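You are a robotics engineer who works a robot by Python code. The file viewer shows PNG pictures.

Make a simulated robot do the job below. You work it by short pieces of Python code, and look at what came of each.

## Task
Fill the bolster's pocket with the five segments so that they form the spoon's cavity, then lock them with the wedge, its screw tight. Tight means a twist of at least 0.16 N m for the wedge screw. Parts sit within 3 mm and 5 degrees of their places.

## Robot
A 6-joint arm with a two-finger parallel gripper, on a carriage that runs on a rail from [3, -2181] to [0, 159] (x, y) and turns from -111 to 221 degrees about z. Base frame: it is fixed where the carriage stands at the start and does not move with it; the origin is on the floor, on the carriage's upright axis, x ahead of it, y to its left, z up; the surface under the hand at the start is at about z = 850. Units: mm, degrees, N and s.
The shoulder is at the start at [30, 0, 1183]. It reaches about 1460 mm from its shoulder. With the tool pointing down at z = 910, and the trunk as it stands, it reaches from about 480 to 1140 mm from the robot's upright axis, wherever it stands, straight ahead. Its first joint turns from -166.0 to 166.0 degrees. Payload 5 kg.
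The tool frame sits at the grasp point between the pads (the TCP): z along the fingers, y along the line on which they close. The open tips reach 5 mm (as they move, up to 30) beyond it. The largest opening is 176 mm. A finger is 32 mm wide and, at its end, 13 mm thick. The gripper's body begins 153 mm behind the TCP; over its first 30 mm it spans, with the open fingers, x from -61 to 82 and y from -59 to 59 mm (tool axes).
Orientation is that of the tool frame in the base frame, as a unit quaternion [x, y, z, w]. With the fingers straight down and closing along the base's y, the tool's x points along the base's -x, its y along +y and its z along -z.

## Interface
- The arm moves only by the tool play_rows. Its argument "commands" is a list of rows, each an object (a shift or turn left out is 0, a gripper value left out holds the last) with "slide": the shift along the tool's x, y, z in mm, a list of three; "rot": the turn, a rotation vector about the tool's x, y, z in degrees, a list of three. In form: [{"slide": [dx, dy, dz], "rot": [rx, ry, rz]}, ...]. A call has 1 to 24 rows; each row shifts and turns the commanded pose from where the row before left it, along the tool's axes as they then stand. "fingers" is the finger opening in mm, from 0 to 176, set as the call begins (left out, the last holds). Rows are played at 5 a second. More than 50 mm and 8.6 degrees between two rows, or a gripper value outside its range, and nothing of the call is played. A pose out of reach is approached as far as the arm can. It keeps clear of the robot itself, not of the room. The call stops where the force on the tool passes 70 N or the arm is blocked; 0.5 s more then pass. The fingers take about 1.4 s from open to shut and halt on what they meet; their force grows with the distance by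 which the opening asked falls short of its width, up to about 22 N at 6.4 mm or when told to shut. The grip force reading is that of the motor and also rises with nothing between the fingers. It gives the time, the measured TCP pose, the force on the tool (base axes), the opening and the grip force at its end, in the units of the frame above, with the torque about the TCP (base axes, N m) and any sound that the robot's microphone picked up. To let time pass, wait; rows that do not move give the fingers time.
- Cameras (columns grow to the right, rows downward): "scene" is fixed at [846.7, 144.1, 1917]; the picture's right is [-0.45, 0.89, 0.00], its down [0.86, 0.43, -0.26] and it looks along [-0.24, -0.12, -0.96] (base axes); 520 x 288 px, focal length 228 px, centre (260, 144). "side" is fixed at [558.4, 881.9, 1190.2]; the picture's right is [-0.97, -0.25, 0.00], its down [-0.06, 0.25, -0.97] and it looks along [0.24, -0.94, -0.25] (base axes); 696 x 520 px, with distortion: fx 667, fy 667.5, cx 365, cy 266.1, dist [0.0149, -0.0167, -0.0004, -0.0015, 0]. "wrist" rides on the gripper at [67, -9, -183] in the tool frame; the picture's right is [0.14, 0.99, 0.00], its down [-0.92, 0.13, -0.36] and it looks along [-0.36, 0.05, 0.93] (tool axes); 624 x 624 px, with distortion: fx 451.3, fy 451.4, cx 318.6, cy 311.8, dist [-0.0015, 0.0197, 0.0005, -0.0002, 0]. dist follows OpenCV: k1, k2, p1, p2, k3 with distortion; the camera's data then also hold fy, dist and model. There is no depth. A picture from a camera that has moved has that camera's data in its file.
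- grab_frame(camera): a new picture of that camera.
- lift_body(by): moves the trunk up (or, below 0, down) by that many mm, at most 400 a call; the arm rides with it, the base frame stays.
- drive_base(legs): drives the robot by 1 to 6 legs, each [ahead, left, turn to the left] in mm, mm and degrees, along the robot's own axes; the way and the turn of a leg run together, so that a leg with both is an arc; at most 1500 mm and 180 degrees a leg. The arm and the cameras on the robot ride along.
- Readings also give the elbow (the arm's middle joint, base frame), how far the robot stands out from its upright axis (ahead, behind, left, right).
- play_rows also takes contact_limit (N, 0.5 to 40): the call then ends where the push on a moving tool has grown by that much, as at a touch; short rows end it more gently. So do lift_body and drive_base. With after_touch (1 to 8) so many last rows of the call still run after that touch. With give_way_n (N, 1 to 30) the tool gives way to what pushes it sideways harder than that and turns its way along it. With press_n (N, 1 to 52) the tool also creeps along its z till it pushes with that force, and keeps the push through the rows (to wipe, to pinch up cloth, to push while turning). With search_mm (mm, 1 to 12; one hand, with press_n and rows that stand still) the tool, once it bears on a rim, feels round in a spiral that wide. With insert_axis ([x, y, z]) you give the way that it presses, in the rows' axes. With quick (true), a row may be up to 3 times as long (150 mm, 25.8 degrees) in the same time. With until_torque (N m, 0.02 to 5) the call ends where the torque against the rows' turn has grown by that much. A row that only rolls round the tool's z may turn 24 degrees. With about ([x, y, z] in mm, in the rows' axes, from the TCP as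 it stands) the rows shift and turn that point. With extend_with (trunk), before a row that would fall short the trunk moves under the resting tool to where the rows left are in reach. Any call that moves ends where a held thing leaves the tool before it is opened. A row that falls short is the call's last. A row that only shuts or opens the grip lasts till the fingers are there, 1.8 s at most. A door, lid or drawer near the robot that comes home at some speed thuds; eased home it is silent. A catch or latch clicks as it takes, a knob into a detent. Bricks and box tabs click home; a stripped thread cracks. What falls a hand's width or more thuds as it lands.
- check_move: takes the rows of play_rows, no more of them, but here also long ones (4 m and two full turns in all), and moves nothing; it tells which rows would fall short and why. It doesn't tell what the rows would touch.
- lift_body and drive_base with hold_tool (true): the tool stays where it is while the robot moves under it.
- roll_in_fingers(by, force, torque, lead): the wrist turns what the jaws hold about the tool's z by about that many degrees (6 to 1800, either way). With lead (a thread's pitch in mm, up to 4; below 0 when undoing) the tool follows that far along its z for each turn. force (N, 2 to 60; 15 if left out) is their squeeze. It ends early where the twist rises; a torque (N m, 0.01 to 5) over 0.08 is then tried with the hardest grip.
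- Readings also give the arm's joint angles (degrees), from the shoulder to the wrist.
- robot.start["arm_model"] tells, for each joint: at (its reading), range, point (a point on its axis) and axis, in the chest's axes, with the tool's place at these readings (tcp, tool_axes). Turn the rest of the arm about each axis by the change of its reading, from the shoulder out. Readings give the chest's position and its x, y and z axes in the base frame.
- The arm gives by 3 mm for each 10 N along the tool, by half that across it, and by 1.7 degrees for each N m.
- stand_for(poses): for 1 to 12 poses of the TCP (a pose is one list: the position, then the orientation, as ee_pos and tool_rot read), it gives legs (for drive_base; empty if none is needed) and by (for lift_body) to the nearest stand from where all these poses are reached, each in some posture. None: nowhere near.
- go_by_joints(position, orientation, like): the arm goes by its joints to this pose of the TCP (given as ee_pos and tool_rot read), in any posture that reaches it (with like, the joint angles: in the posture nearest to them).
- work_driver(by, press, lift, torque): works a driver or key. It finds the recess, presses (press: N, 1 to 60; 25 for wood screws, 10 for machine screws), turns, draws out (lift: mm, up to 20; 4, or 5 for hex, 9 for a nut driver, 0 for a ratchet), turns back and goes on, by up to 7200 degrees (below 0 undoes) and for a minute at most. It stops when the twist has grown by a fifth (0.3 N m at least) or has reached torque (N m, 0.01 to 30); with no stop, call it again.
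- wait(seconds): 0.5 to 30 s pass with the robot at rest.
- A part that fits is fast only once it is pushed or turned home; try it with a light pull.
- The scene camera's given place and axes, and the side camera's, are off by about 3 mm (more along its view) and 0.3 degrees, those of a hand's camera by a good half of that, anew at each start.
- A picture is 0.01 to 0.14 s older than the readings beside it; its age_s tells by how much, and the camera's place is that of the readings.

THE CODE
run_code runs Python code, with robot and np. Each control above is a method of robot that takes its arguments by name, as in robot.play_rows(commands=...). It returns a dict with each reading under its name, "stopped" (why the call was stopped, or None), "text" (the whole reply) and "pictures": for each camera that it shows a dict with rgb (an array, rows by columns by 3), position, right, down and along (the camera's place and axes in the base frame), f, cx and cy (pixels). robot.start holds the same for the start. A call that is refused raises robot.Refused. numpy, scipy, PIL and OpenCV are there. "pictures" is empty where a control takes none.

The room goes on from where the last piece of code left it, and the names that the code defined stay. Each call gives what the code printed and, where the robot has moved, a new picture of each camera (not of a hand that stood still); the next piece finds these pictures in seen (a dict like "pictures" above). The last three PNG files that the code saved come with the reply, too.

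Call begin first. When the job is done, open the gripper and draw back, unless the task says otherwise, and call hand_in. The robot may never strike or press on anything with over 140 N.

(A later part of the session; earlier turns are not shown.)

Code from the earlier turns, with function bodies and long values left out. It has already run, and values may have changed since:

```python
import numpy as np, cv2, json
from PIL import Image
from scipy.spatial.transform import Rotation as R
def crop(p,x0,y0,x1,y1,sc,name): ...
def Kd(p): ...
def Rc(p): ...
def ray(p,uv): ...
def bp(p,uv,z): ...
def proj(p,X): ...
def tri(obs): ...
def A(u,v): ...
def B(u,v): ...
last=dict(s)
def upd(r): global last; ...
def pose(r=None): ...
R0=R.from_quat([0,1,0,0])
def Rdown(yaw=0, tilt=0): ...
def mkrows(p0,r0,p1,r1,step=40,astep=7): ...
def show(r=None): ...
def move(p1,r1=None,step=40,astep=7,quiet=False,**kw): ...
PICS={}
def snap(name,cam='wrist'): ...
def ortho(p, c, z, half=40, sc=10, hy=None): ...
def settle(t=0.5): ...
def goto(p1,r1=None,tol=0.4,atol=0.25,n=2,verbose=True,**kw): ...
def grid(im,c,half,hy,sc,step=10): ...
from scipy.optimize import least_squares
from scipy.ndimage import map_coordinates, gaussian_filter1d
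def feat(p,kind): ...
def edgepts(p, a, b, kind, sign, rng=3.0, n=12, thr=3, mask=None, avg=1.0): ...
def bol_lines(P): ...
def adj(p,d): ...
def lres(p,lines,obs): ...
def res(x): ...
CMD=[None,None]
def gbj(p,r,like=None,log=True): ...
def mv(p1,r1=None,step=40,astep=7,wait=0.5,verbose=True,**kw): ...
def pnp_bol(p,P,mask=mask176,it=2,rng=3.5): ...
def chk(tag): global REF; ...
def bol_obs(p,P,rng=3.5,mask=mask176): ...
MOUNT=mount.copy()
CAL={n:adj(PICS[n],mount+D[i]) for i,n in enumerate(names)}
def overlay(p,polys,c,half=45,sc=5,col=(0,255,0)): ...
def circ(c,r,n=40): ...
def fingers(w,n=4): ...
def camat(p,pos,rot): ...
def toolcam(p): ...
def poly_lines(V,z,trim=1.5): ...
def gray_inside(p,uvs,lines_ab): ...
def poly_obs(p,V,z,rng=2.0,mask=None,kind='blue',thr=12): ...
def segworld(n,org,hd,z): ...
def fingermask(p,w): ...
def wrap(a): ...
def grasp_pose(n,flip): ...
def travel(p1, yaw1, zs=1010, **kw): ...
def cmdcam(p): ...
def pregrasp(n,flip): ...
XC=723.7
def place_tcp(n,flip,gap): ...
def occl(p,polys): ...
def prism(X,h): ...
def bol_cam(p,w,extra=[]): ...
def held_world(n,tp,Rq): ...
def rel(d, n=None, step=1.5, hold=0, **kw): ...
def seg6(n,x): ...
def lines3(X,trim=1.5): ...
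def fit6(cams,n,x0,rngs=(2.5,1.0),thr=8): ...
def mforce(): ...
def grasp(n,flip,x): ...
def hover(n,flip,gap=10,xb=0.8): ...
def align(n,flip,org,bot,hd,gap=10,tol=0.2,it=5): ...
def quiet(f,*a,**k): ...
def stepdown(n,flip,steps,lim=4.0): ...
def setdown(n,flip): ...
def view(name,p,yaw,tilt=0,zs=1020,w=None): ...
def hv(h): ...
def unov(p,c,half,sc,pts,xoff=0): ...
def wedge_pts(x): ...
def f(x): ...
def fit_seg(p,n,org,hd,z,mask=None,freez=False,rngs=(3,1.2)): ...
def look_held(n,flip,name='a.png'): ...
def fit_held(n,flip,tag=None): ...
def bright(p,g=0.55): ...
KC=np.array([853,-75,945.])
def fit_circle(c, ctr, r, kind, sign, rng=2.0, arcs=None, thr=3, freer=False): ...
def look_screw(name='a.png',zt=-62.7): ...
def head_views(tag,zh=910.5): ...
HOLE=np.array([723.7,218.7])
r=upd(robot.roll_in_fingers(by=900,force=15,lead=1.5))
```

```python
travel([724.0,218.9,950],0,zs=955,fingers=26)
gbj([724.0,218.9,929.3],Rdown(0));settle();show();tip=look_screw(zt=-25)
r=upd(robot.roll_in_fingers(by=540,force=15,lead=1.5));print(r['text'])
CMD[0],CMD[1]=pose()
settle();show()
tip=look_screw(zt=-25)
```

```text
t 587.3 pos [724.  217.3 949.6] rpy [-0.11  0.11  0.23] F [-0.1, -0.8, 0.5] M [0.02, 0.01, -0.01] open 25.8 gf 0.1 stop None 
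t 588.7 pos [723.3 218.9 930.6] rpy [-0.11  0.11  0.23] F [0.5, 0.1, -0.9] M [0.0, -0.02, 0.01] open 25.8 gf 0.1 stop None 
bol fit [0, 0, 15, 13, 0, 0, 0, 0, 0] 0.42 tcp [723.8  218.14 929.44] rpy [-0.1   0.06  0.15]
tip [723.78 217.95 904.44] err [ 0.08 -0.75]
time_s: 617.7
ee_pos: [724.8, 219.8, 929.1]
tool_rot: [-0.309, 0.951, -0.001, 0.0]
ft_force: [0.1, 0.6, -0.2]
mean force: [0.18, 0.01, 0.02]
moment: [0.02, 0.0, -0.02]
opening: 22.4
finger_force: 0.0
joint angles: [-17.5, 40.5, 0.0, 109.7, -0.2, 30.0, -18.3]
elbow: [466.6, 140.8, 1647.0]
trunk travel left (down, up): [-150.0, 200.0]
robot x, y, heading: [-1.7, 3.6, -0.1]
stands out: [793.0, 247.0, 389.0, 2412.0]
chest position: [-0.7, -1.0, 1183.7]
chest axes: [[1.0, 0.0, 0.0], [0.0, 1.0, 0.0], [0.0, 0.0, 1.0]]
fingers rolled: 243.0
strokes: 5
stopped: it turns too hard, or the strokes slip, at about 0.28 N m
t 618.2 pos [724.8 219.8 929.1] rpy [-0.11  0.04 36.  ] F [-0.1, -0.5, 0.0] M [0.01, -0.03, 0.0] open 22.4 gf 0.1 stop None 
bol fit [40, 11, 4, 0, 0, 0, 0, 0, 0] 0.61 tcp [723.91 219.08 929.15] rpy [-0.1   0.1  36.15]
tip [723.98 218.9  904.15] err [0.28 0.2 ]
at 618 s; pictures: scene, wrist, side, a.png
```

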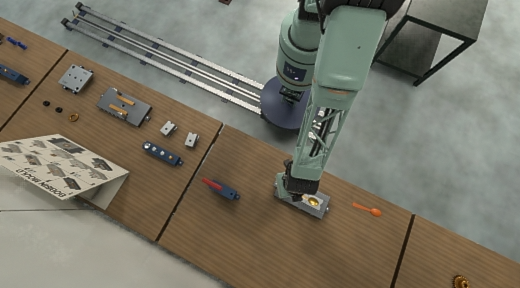

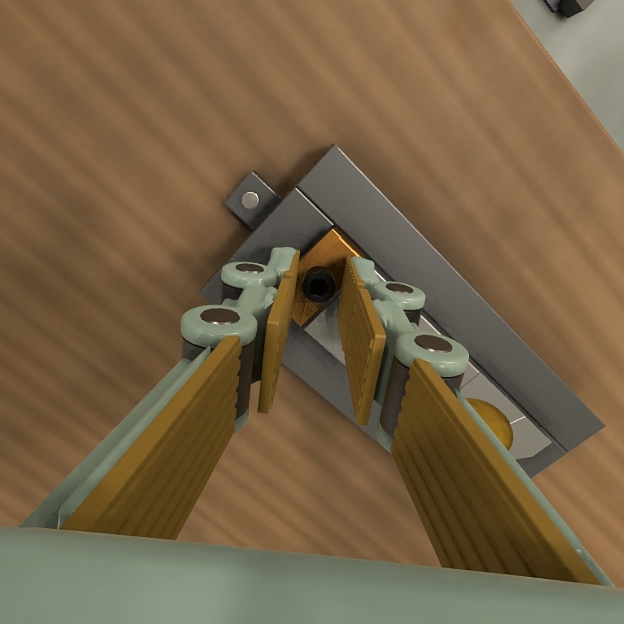

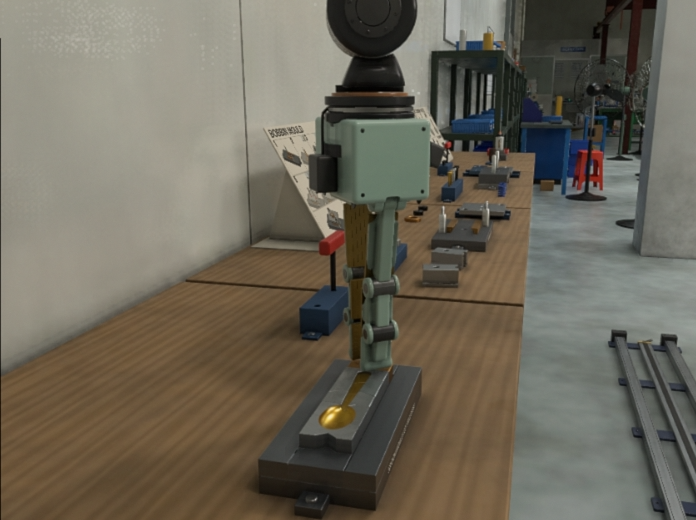

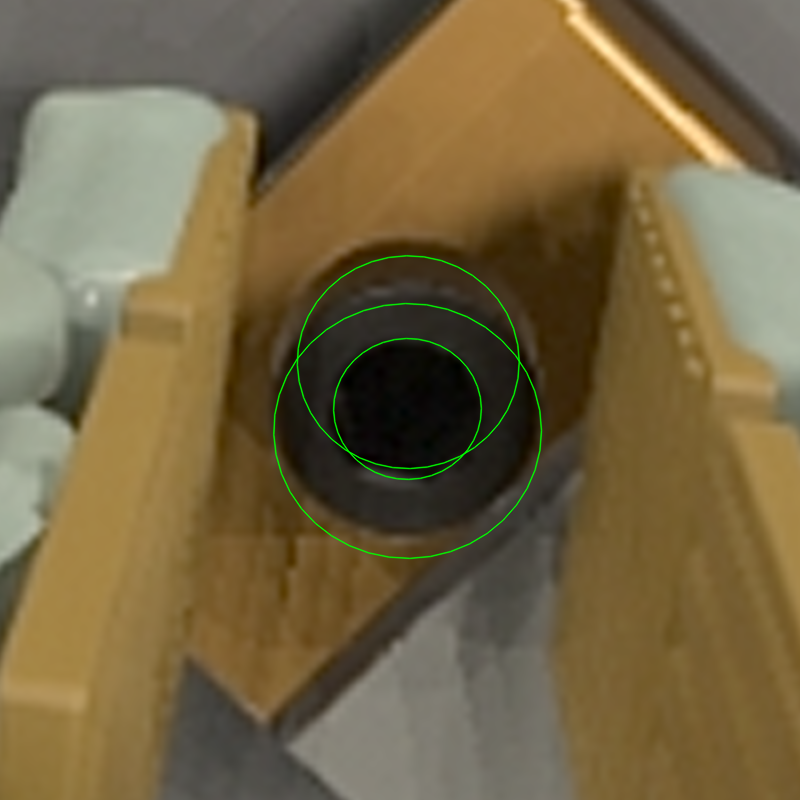

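```python
def mtorque(n=6):
    M=[];F=[]
    for i in range(n):
        r=settle(0.5);M.append(r['moment']);F.append(r['mean force'])
    return np.mean(M,0),np.mean(F,0)
print('open',mtorque())
p0=snap('tq0')
fingers(0,6);show();print('shut',mtorque())
for k in range(8):
    r=upd(robot.play_rows(commands=[{'rot':[0,0,0.75]}]*2))
    M,F=mtorque(5);print(k,'M',np.round(M,3),'F',F,'yaw',round((pose()[1]*R0.inv()).as_euler('xyz',degrees=True)[2],2),last['opening'],r['stopped'],[l for l in r['text'].split('\n') if 'sound' in l or 'heard' in l])
    if M[2]>0.26: break
```

```text
open (array([ 0.  ,  0.01, -0.01]), array([ 0.06, -0.08, -0.04]))
t 622.8 pos [724.8 219.8 929. ] rpy [-0.11  0.04 36.  ] F [-0.2, -0.5, -0.2] M [-0.02, 0.0, 0.01] open 16.5 gf 21.8 stop None 
shut (array([-0.01, -0.01,  0.01]), array([-0.16,  0.05,  0.06]))
0 M [ 0.01 -0.01  0.07] F [ 0.04  0.03 -0.05] yaw 34.91 16.5 None []
1 M [-0.09 -0.05  0.07] F [ 1.52 -2.87  0.06] yaw 33.46 16.5 None []
2 M [ 0.01 -0.    0.05] F [ 0.96 -0.81  0.19] yaw 31.8 16.5 None []
3 M [ 0.   -0.    0.08] F [-0.2   0.   -0.05] yaw 30.49 16.5 None []
4 M [0.03 0.01 0.08] F [-0.05 -0.05 -0.02] yaw 28.6 16.5 None []
5 M [0.02 0.   0.06] F [-0.11 -0.09 -0.02] yaw 27.18 16.5 None []
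6 M [0.01 0.01 0.04] F [ 0.06 -0.11 -0.02] yaw 25.65 16.5 None []
7 M [-0.05 -0.03  0.01] F [ 1.76 -3.03  0.06] yaw 24.13 16.5 None []
at 651 s; pictures: scene, wrist, side
```

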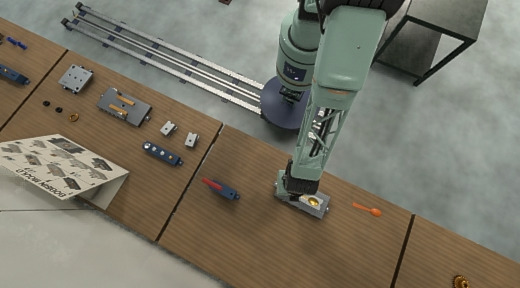

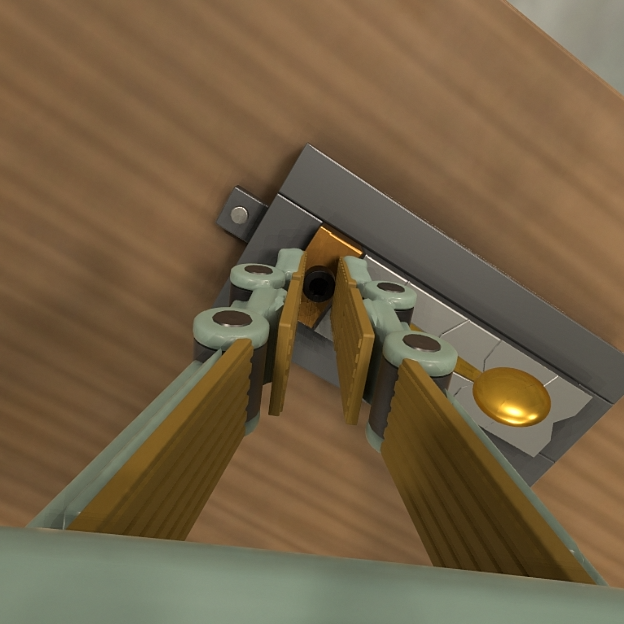

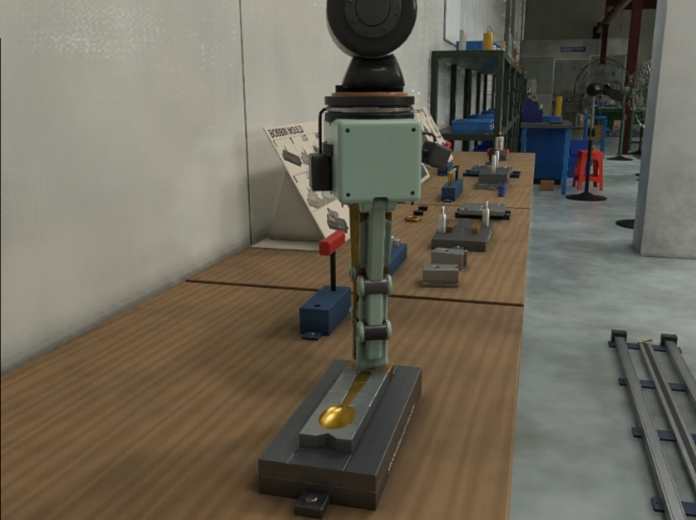

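```python
fingers(30,4)
CMD[0],CMD[1]=pose()
rel([0,0,30],step=10)
qs=head_views('h3',905.8)
# key: fit a rounded box to the red silhouette
def redmask(p):
    im=p['rgb'].astype(float);return (im[...,0]>1.9*im[...,1])&(im[...,0]>70)
def sil(p,c):
    m=redmask(p).astype(np.uint8);n,lab=cv2.connectedComponents(m);uv=np.round(proj(p,c)[0]).astype(int)
    mm=(lab==lab[uv[1],uv[0]]).astype(np.uint8)
    cs,_=cv2.findContours(mm,cv2.RETR_EXTERNAL,cv2.CHAIN_APPROX_NONE);return cs[0][:,0,:].astype(float)
CAL['heldS']=adj(PICS['heldS'],MOUNT)
kv=['s2','s3','s4','heldS']
SIL={v:sil(CAL[v],[854.7,-72,972]) for v in kv}
sph=np.array([[np.cos(a)*np.cos(b),np.sin(a)*np.cos(b),np.sin(b)] for a in np.radians(np.arange(0,360,20)) for b in np.radians(np.arange(-80,81,20))])
def keypts(x):
    cx,cy,cz,yaw,rx,ry,L,W,H,r=x
    cn=np.array([[i*(W/2-r),j*(L/2-r),k*(H/2-r)] for i in(-1,1) for j in(-1,1) for k in(-1,1)])
    return R.from_euler('xyz',[rx,ry,yaw],degrees=True).apply((cn[:,None]+r*sph[None]).reshape(-1,3))+[cx,cy,cz]
dirs=np.array([hv(a) for a in np.arange(0,360,6)])
def f(x):
    X=keypts(x[:10]);r=[]
    for i,v in enumerate(kv):
        c=adj(CAL[v],np.r_[x[10+3*i:13+3*i],0,0,0])
        r+=[((proj(c,X)@dirs.T).max(0)-(SIL[v]@dirs.T).max(0)-0.3)/0.8,x[10+3*i:13+3*i]/0.6]
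    return np.concatenate(r+[x[4:6]/1.0])
oo=least_squares(f,np.r_[854.7,-72,970,0,0,0,80,16,20,3,np.zeros(12)],diff_step=None,x_scale=1.0)
print(oo.x[:10],np.std(oo.fun));KX=oo.x[:10]
KH,e=tri([(CAL['s2'],unov(CAL['s2'],KC,105,3,[(372,222)])[0]),(CAL['s4'],unov(CAL['s4'],KC,105,3,[(1615,165)],1260)[0])]);print(KH,e,bp(CAL['s2'],unov(CAL['s2'],KC,105,3,[(372,222)])[0],889.7))
```

```text
t 653.8 pos [724.2 218.9 959.6] rpy [ 0.    0.   24.13] F [-0.4, 0.2, -0.7] M [-0.08, 0.06, -0.05] open 30.6 gf 0.0 stop None 
t 657.3 pos [661.6 218.4 960.8] rpy [-0.11 -0.   -0.23] F [0.5, -0.3, -0.3] M [-0.01, 0.05, -0.03] open 100.1 gf 0.0 stop None 
bol fit [0, 6, 26, 32, 0, 0, 0, 0, 0] 0.54 tcp [660.63 218.46 959.66] rpy [-0.03 -0.03 -0.19]
t 660.7 pos [789.8 228.9 950.7] rpy [-0.11 -0.   -0.11] F [0.0, 0.6, -0.6] M [0.02, 0.03, -0.01] open 100.1 gf 0.1 stop None 
bol fit [32, 0, 39, 32, 0, 0, 0, 0, 0] 0.41 tcp [789.96 227.97 950.35] rpy [-0.01  0.03 -0.17]
[854.54 -70.93 965.72  -0.01   0.03   0.25  89.74  17.69  21.72   4.88] 0.41709841088561567
[853.75 -71.04 891.07] [array([-0.2,  0. ]), array([ 0.2, -0. ])] [854.3  -71.04 889.7 ]
at 661 s; pictures: scene, wrist, side, a.png
```

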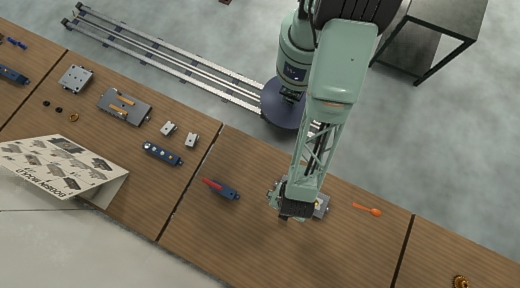

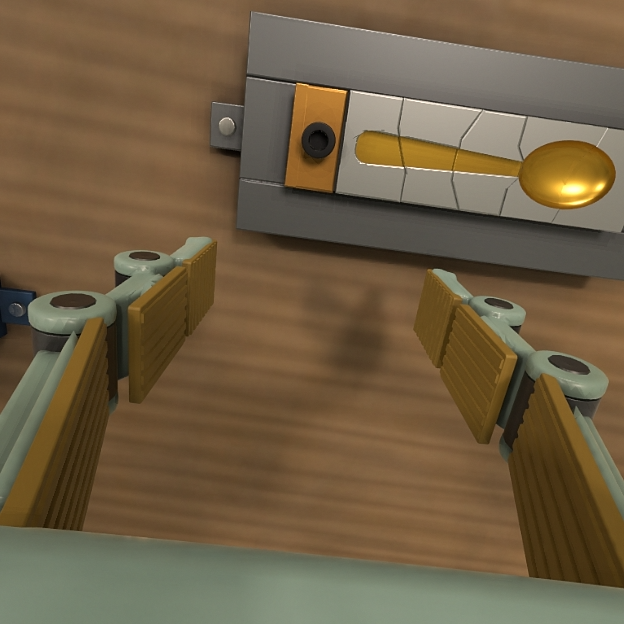

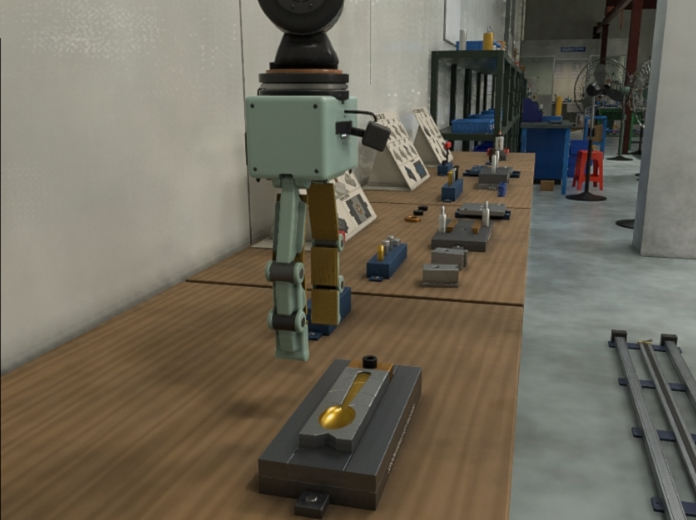

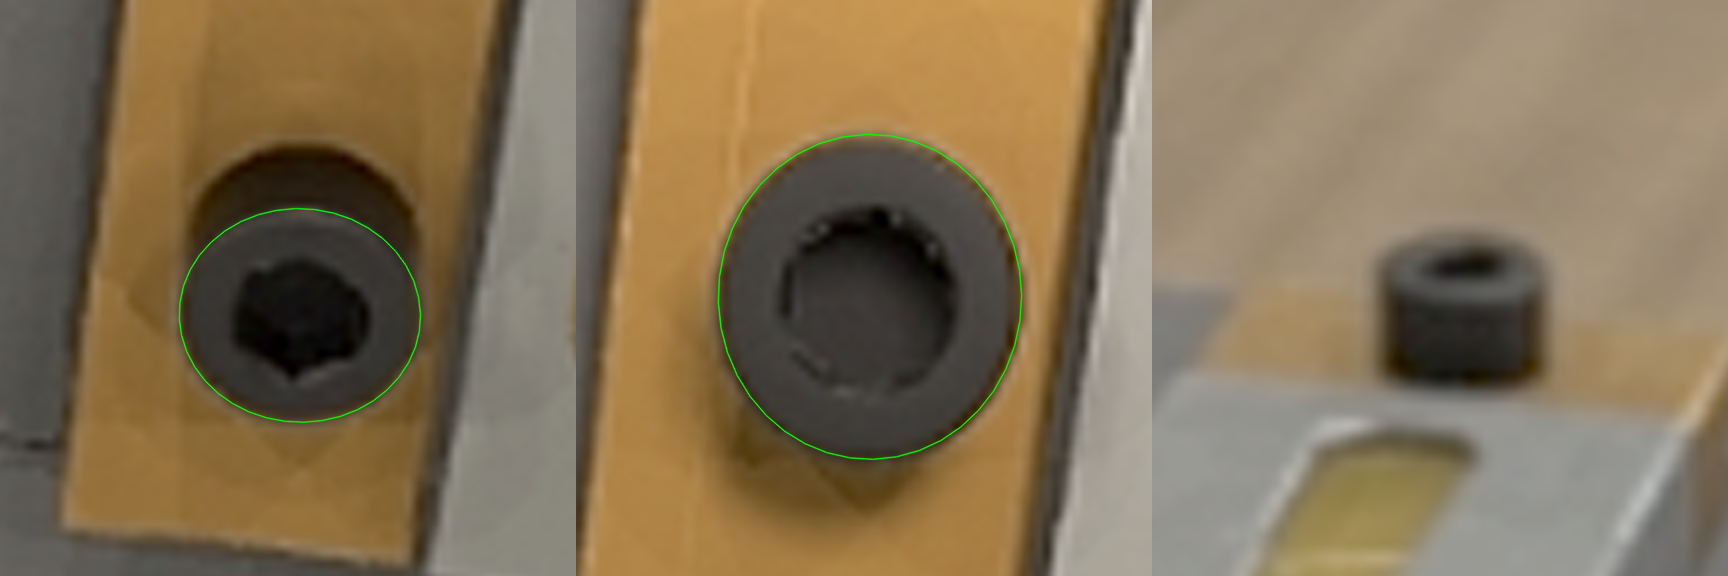

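```python
Image.fromarray(np.hstack([ortho(bright(CAL[v],0.45),HOLE,905.8,10,28) for v in ('h20','h30','h31')])).save('b.png')
travel([854.6,-70.9,1015],-90,zs=1030,fingers=40)
p=cmdcam(snap('preK'))
def keyfit(p,x0,free=(0,1,3)):
    S_=sil(p,x0[:3]);x=np.array(x0,float);free=list(free)
    def f(y):
        z=x.copy();z[free]=y
        return (proj(p,keypts(z))@dirs.T).max(0)-(S_@dirs.T).max(0)-0.3
    oo=least_squares(f,x[free],loss='soft_l1');x[free]=oo.x
    print('key',x[:6],round(np.std(oo.fun),2));return x
def hullov(p,x,c,half,sc):
    X=keypts(x);uv=proj(p,X).astype(np.float32);idx=cv2.convexHull(uv,returnPoints=False)[:,0]
    return overlay(p,[X[idx]],c,half,sc)
k1=keyfit(p,KX)
Image.fromarray(hullov(p,k1,k1[:3],130,3)).save('a.png')
```

```text
t 666.4 pos [ 853.7  -72.1 1015.5] rpy [  0.08  -0.08 -90.  ] F [0.6, -0.2, -0.2] M [-0.01, 0.0, 0.0] open 40.3 gf 0.0 stop None 
key [854.79 -70.2  965.72  -0.12   0.03   0.25] 0.17
at 666 s; pictures: scene, wrist, side, b.png, a.png
```

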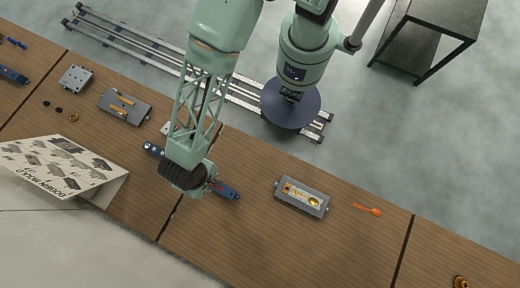

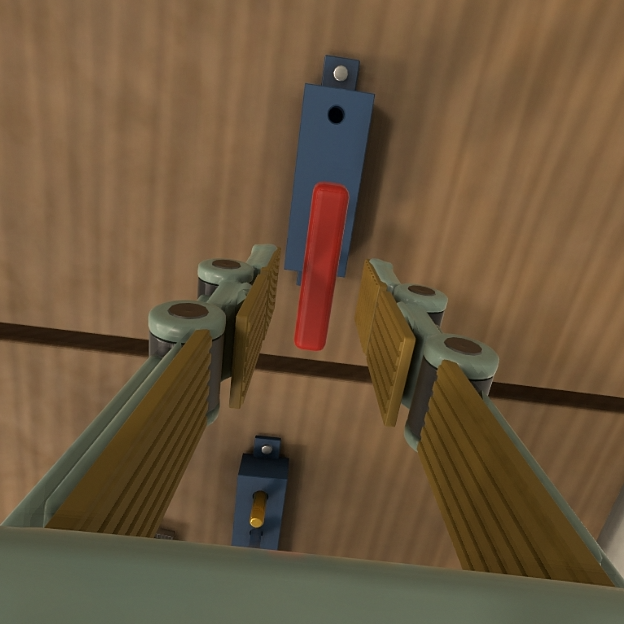

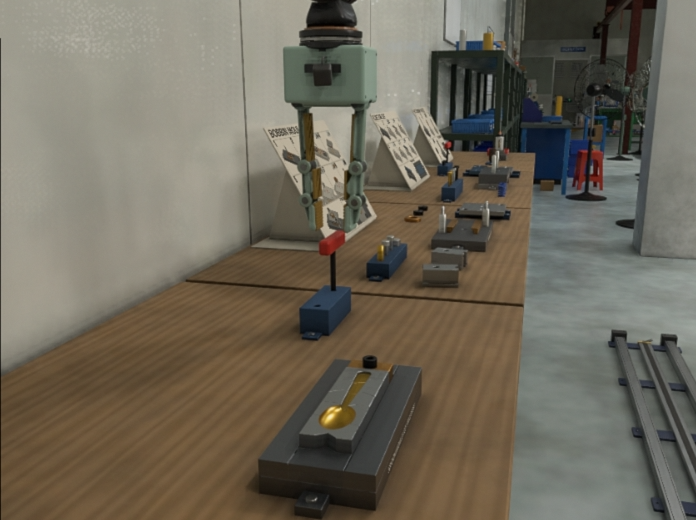

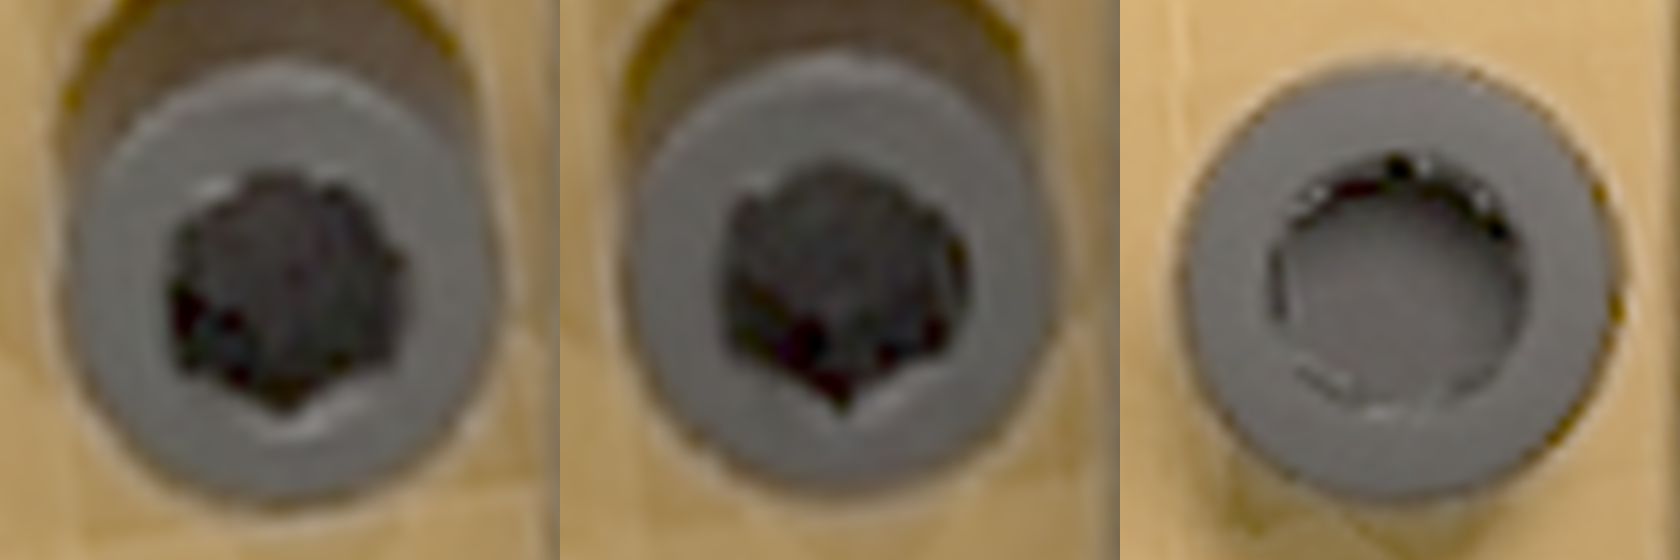

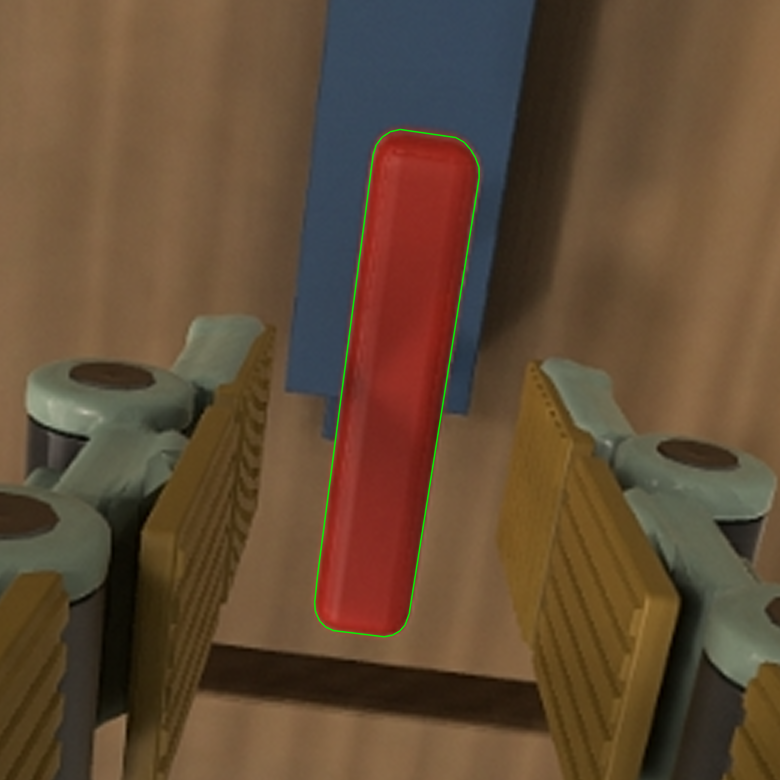

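```python
gbj([854.8,-70.2,979],Rdown(-90));settle();show()
def key_in_tool(z=-13.3,free=(0,1,3)):
    p=snap('tmpK');c=camat(p,[0,0,0],Rdown(0))
    x=KX.copy();x[:6]=[0,0,z,0,0,0];x[3]=90
    x=keyfit(c,x,free);Image.fromarray(hullov(c,x,x[:3],130,3)).save('a.png');return x
kt=key_in_tool()
kt=key_in_tool(free=(0,1,2,3))
```

```text
t 667.8 pos [853.4 -70.4 978.6] rpy [  0.08  -0.08 -90.  ] F [0.4, 0.4, 1.1] M [-0.02, 0.03, -0.03] open 40.3 gf 0.0 stop None 
key [ -0.11   0.25 -13.3   90.06   0.     0.  ] 0.29
key [ -0.36   0.23 -12.37  90.08   0.     0.  ] 0.25
at 668 s; pictures: scene, wrist, side, a.png
```

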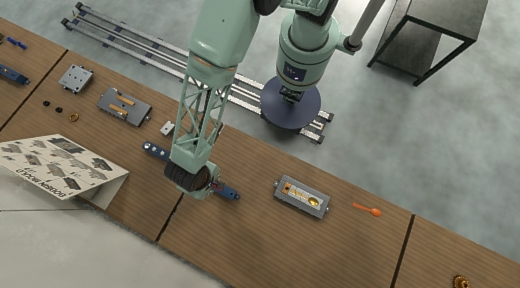

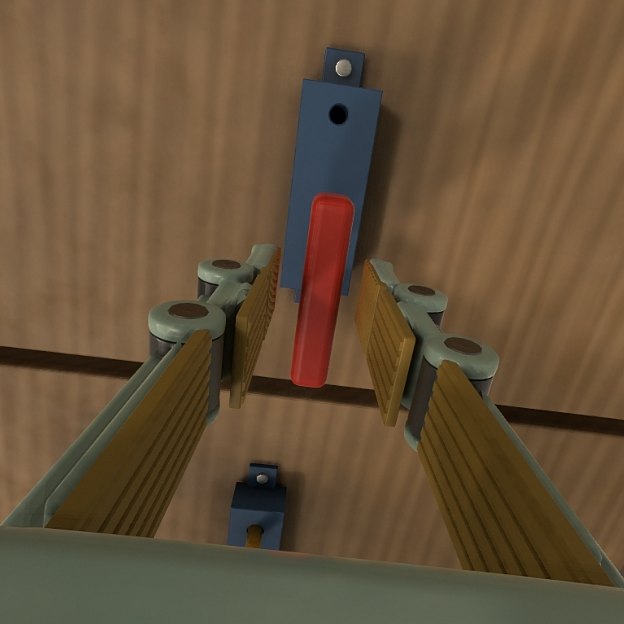

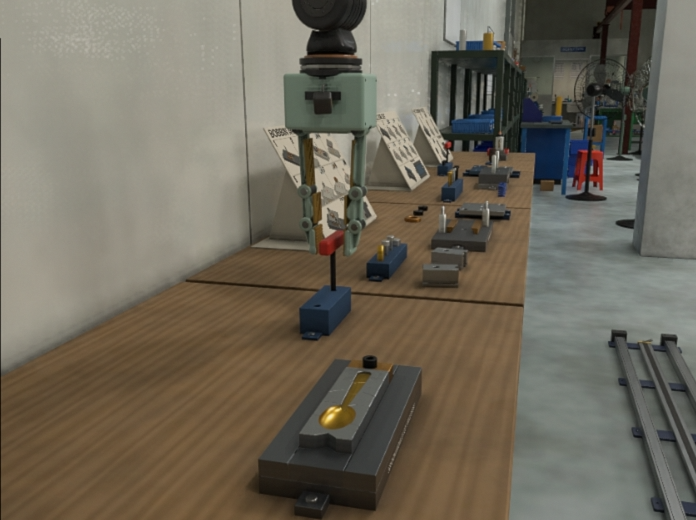

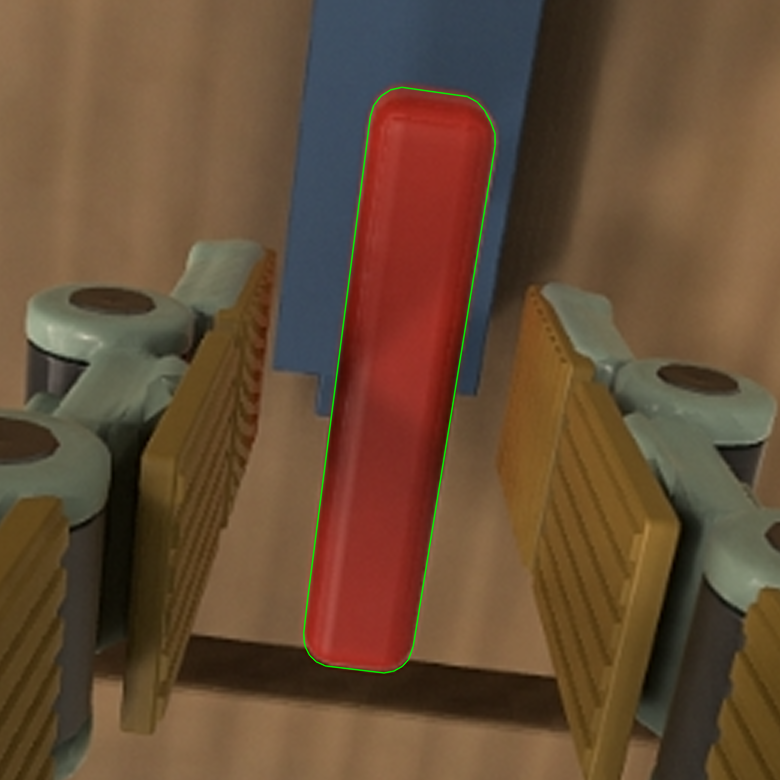

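```python
KEYPOSE=(CMD[0].copy(),CMD[1])
fingers(22,3);fingers(0,5);show()
pk0=snap('keyGrip');kt=key_in_tool(-13)
rel([0,0,12],step=2,contact_limit=6);print(mforce())
if not last['stopped']: rel([0,0,48],step=4)
settle();show()
kt=key_in_tool(-13,free=(0,1,2,3,4))
ps=snap('sideK','side');t0=pose()[0]
Image.fromarray(overlay(bright(ps),[np.array([t0+[-15,0,-z],t0+[15,0,-z]]) for z in (2,24,104,114,124)],t0-[0,0,65],60,7)).save('b.png')
```

```text
t 670.1 pos [853.4 -70.4 978.6] rpy [  0.08  -0.08 -90.  ] F [-0.6, 0.8, -0.2] M [-0.02, -0.03, -0.03] open 18.0 gf 21.5 stop None 
key [-83.79  70.65 -13.    68.43   0.     0.  ] 218.13
t 671.7 pos [855.9 -71.1 991.2] rpy [  0.08  -0.08 -90.  ] F [0.2, 0.4, -0.8] M [0.01, -0.05, -0.01] open 18.0 gf 22.0 stop None 
(array([ 0.19,  0.  , -1.32]), array([-0.01, -0.01, -0.03]))
t 675.0 pos [ 853.3  -70.9 1039.8] rpy [  0.16   0.   -90.  ] F [0.0, -1.1, -0.6] M [-0.03, -0.02, 0.01] open 18.0 gf 21.2 stop None 
t 675.5 pos [ 853.1  -71.4 1038.5] rpy [  0.08  -0.08 -90.  ] F [-0.3, -0.2, -1.8] M [0.02, -0.01, -0.01] open 18.0 gf 21.7 stop None 
key [-34.63 -23.96 149.85  61.23  28.76   0.  ] 39.61
at 675 s; pictures: scene, wrist, side, a.png, b.png
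```

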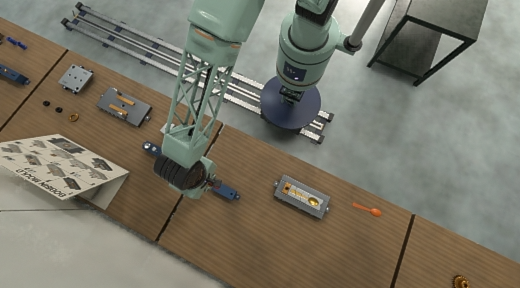

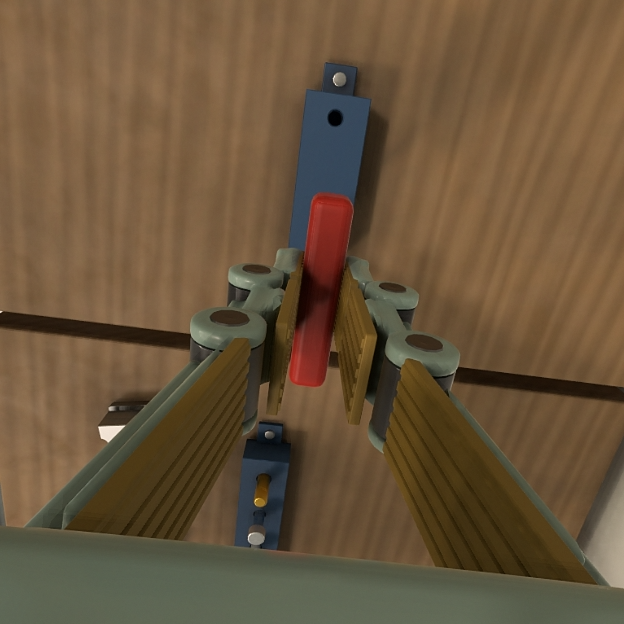

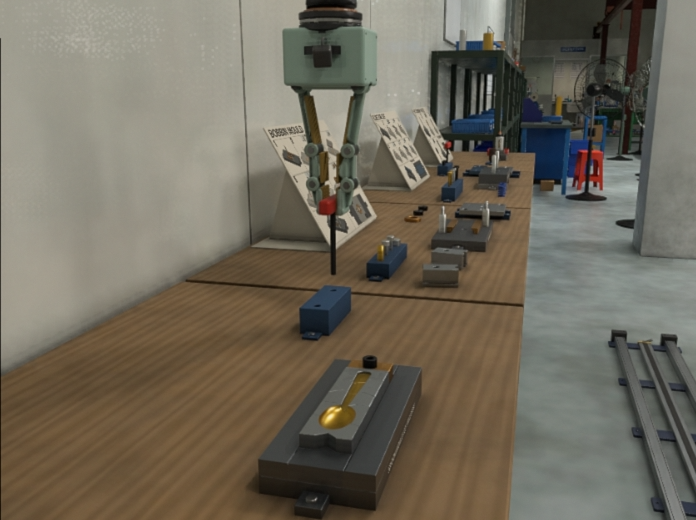

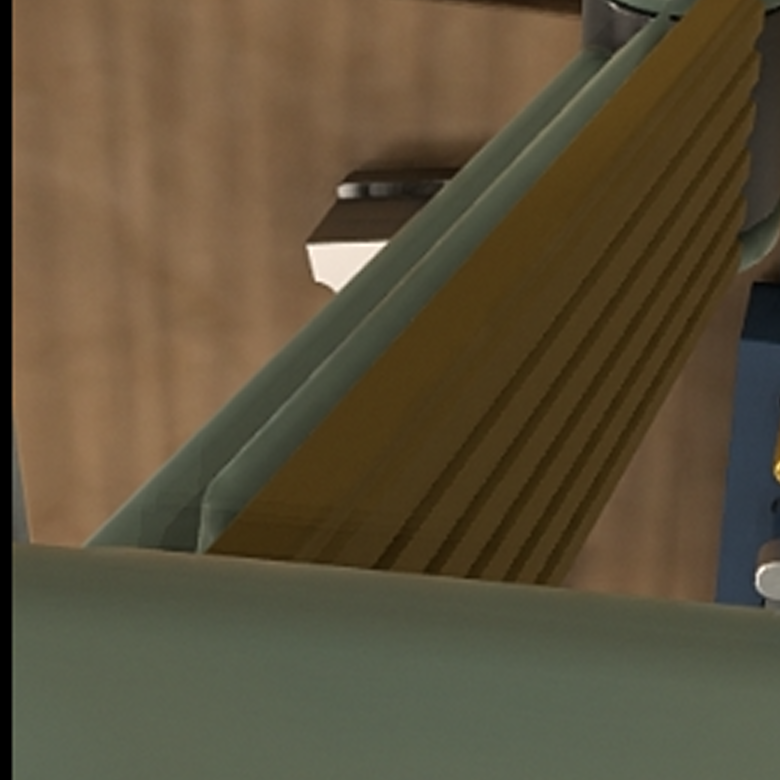

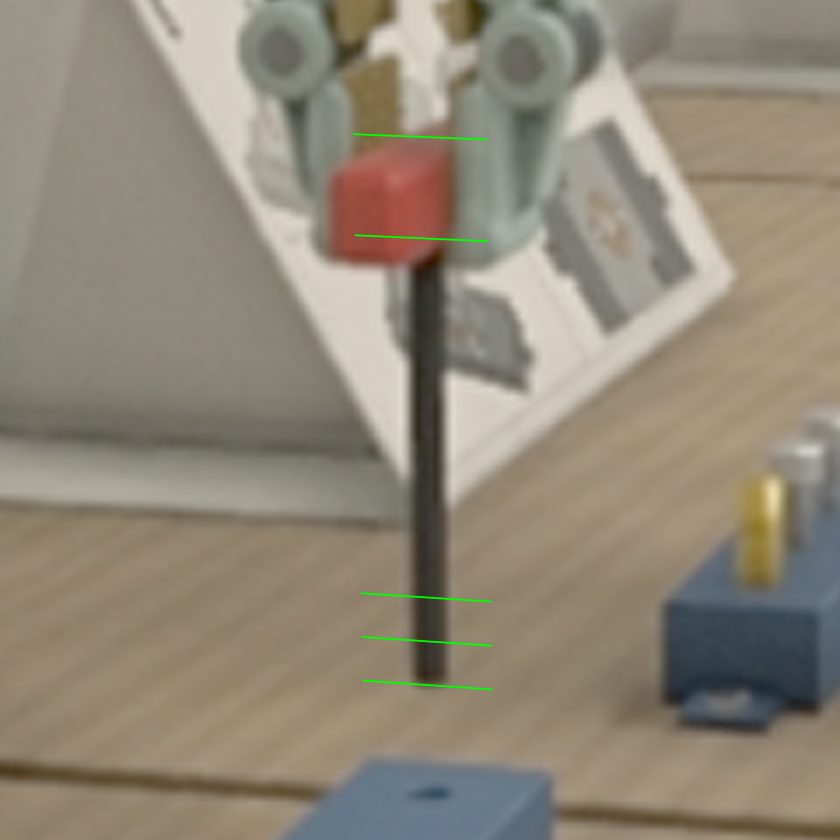

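```python
def redmask(p):
    im=p['rgb'].astype(float);return (im[...,0]>1.9*im[...,1])&(im[...,0]>25)
kt=key_in_tool(-13,free=(0,1,2,3))
def side_x(ps,z,half=14):
    # darkness centroid and width across a horizontal line through the screw axis at height z
    xs=np.arange(-half,half+.01,0.1);prof=0
    for dz in(-1,0,1):
        uv=proj(ps,np.c_[HOLE[0]+xs,np.full(len(xs),HOLE[1]),np.full(len(xs),z+dz)]);prof=prof+map_coordinates(feat(ps,'lum'),[uv[:,1],uv[:,0]],order=1)/3
    bg=np.linspace(prof[:15].mean(),prof[-15:].mean(),len(xs));d=((bg-prof)/(bg-prof.min())).clip(0,1);d[d<0.12]=0
    return round(float((d*xs).sum()/d.sum()),2),round(float(d.sum()*0.1),2)
ims=[]
for yaw in (-90,-60,0,90):
    travel([724.0,218.9,1039],yaw,zs=1050)
    p=snap('tmp');q,tp,Rq=bol_cam(p,18,[prism(segworld('W',[XC,229],90,896),12),keypts(np.r_[CMD[0]-[0,0,13],yaw+90,0,0,KX[6:]])])
    M=Rq*R0.inv();print('   axis at tip',tp+M.apply([0,0,-123])-np.r_[HOLE,906])
    ps=snap('sk%d'%yaw,'side');print('   head',side_x(ps,905),'shaft',side_x(ps,921),side_x(ps,940),side_x(ps,960))
    ims.append(overlay(bright(ps),[],np.r_[HOLE,920],24,10))
Image.fromarray(np.hstack(ims)).save('b.png')
```

```text
key [ -0.25  -0.35 -13.43  89.81   0.     0.  ] 0.24
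t 679.9 pos [ 723.6  217.  1039.6] rpy [  0.16   0.   -90.08] F [0.4, -0.8, -1.0] M [-0.01, -0.01, 0.0] open 18.0 gf 22.5 stop None 
bol fit [28, 0, 31, 0, 0, 0, 0, 0, 0] 0.37 tcp [ 723.74  218.22 1038.86] rpy [  0.01  -0.07 -89.99]
   axis at tip [ 0.07 -0.62  9.86]
   head (-1.24, 13.42) shaft (-1.59, 7.79) (-1.74, 8.03) (-1.85, 7.34)
t 683.2 pos [ 724.4  217.6 1039.3] rpy [ -0.04  -0.16 -60.  ] F [-0.1, -1.5, -1.7] M [0.0, -0.02, 0.02] open 18.0 gf 21.4 stop None 
bol fit [32, 16, 32, 5, 0, 0, 0, 0, 0] 0.36 tcp [ 724.33  217.38 1038.78] rpy [  0.01  -0.08 -60.04]
   axis at tip [ 0.73 -1.46  9.78]
   head (-1.23, 13.48) shaft (-1.36, 7.84) (-1.52, 8.01) (-1.54, 7.43)
t 687.2 pos [ 724.   218.5 1039.8] rpy [ 0.23  0.11 -0.11] F [0.0, -0.7, -1.1] M [0.01, 0.01, 0.02] open 18.0 gf 21.4 stop None 
bol fit [0, 32, 11, 19, 0, 0, 0, 0, 0] 0.49 tcp [ 723.98  218.77 1039.55] rpy [ 0.1   0.01 -0.06]
   axis at tip [ 0.25  0.28 10.55]
   head (-1.26, 13.26) shaft (-2.07, 7.64) (-2.15, 7.94) (-2.12, 7.51)
t 692.6 pos [ 725.3  218.  1040.6] rpy [ 0.    0.   90.08] F [-0.2, 0.3, 0.6] M [0.0, 0.0, -0.01] open 18.0 gf 21.7 stop None 
bol fit [10, 14, 9, 0, 0, 0, 0, 0, 0] 0.41 tcp [ 723.15  219.06 1039.01] rpy [ 0.04 -0.09 90.02]
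   axis at tip [-0.63  0.55 10.01]
   head (-1.24, 13.36) shaft (-2.3, 7.91) (-2.24, 8.03) (-2.17, 7.39)
at 693 s; pictures: scene, wrist, side, a.png, b.png
```

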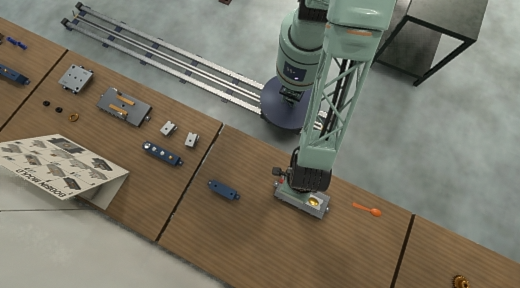

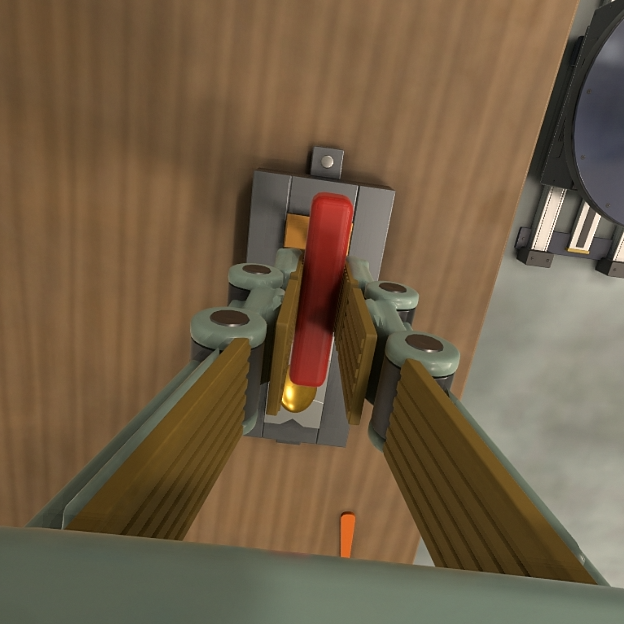

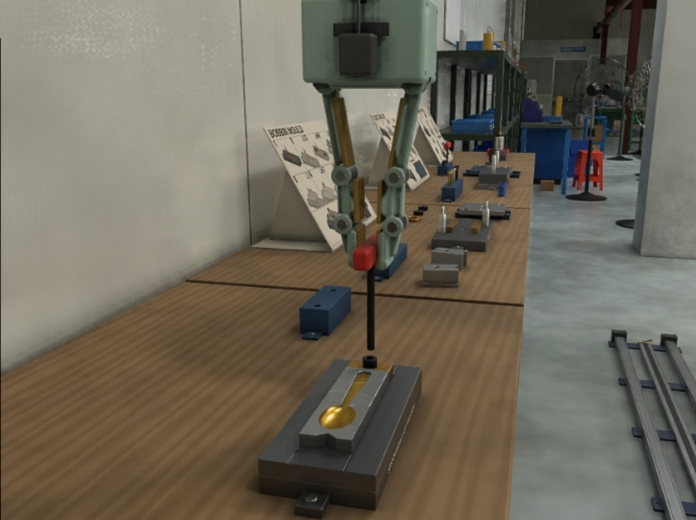

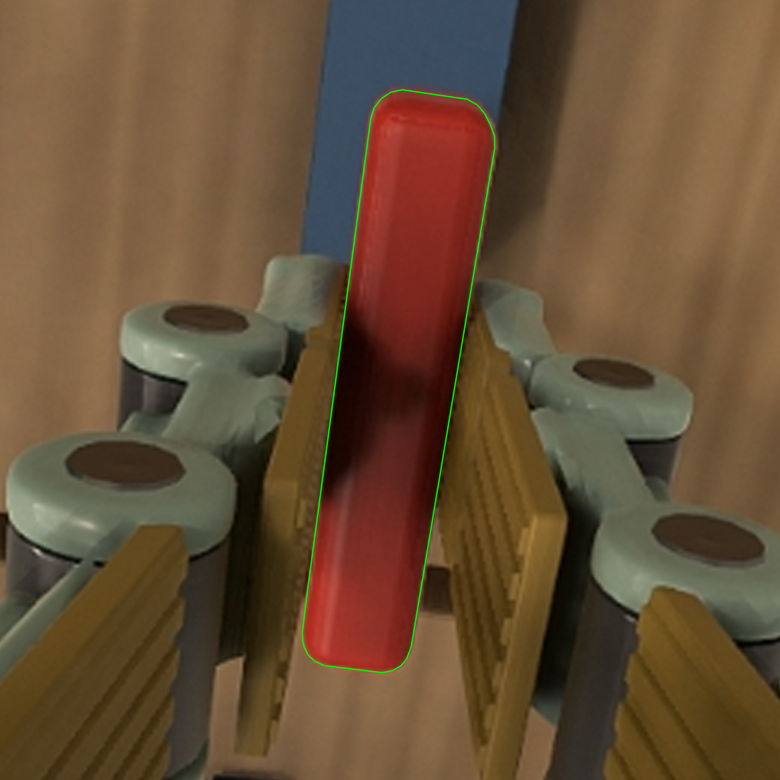

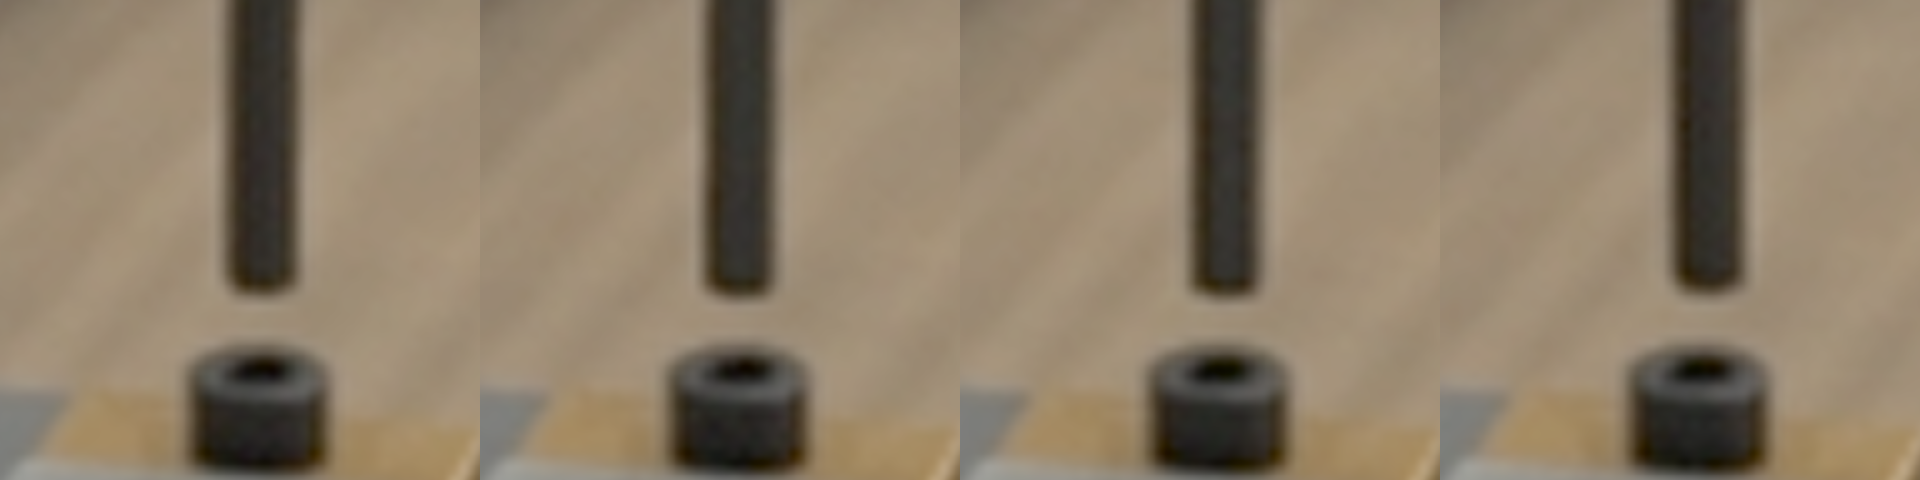

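```python
gbj([724.7,218.6,1034],Rdown(90));settle();show()
p=snap('tmp');q,tp,Rq=bol_cam(p,18,[prism(segworld('W',[XC,229],90,896),12),keypts(np.r_[CMD[0]-[0,0,13],180,0,0,KX[6:]])])
print('   axis at tip',tp+(Rq*R0.inv()).apply([0,0,-123])-np.r_[HOLE,906])
ps=snap('tmp','side');print('   head',side_x(ps,905),'shaft',side_x(ps,921))
r=upd(robot.work_driver(by=360,press=10,lift=5,torque=0.28));print(r['text'])
CMD[0],CMD[1]=pose()
print(mtorque(4));show()
ps=snap('tmp','side')
Image.fromarray(overlay(bright(ps),[],np.r_[HOLE,920],40,10)).save('b.png')
```

```text
t 693.8 pos [ 724.6  217.6 1034.1] rpy [ 0.    0.   90.08] F [-0.3, 0.4, -1.0] M [0.0, 0.0, 0.0] open 18.0 gf 21.3 stop None 
bol fit [9, 13, 9, 0, 0, 0, 0, 0, 0] 0.51 tcp [ 723.54  218.84 1034.34] rpy [ 0.04 -0.11 89.96]
   axis at tip [-0.24  0.37  5.34]
   head (-1.19, 13.44) shaft (-1.89, 7.77)
time_s: 713.0
ee_pos: [722.9, 218.9, 1023.9]
tool_rot: [-0.631, 0.776, -0.004, 0.002]
ft_force: [0.2, -0.1, 0.7]
moment: [-0.02, 0.0, 0.03]
opening: 18.0
finger_force: 21.7
joint angles: [-17.7, 33.7, 0.0, 108.0, -0.4, 37.8, -60.2]
elbow: [407.7, 121.2, 1699.7]
trunk travel left (down, up): [-150.0, 200.0]
robot x, y, heading: [-1.7, 3.6, -0.1]
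stands out: [789.0, 247.0, 389.0, 2412.0]
chest position: [-0.4, -0.2, 1183.2]
chest axes: [[1.0, 0.0, 0.0], [0.0, 1.0, 0.0], [0.0, 0.0, 1.0]]
turned: 4.0
stopped: the twist has grown
(array([-0.01,  0.01, -0.01]), array([ 0.02,  0.06, -0.  ]))
t 715.0 pos [ 723.   218.9 1023.9] rpy [-0.5   0.11 78.07] F [0.4, 0.4, 0.1] M [-0.02, 0.03, 0.02] open 18.0 gf 21.6 stop None
at 715 s; pictures: scene, wrist, side, b.png
```

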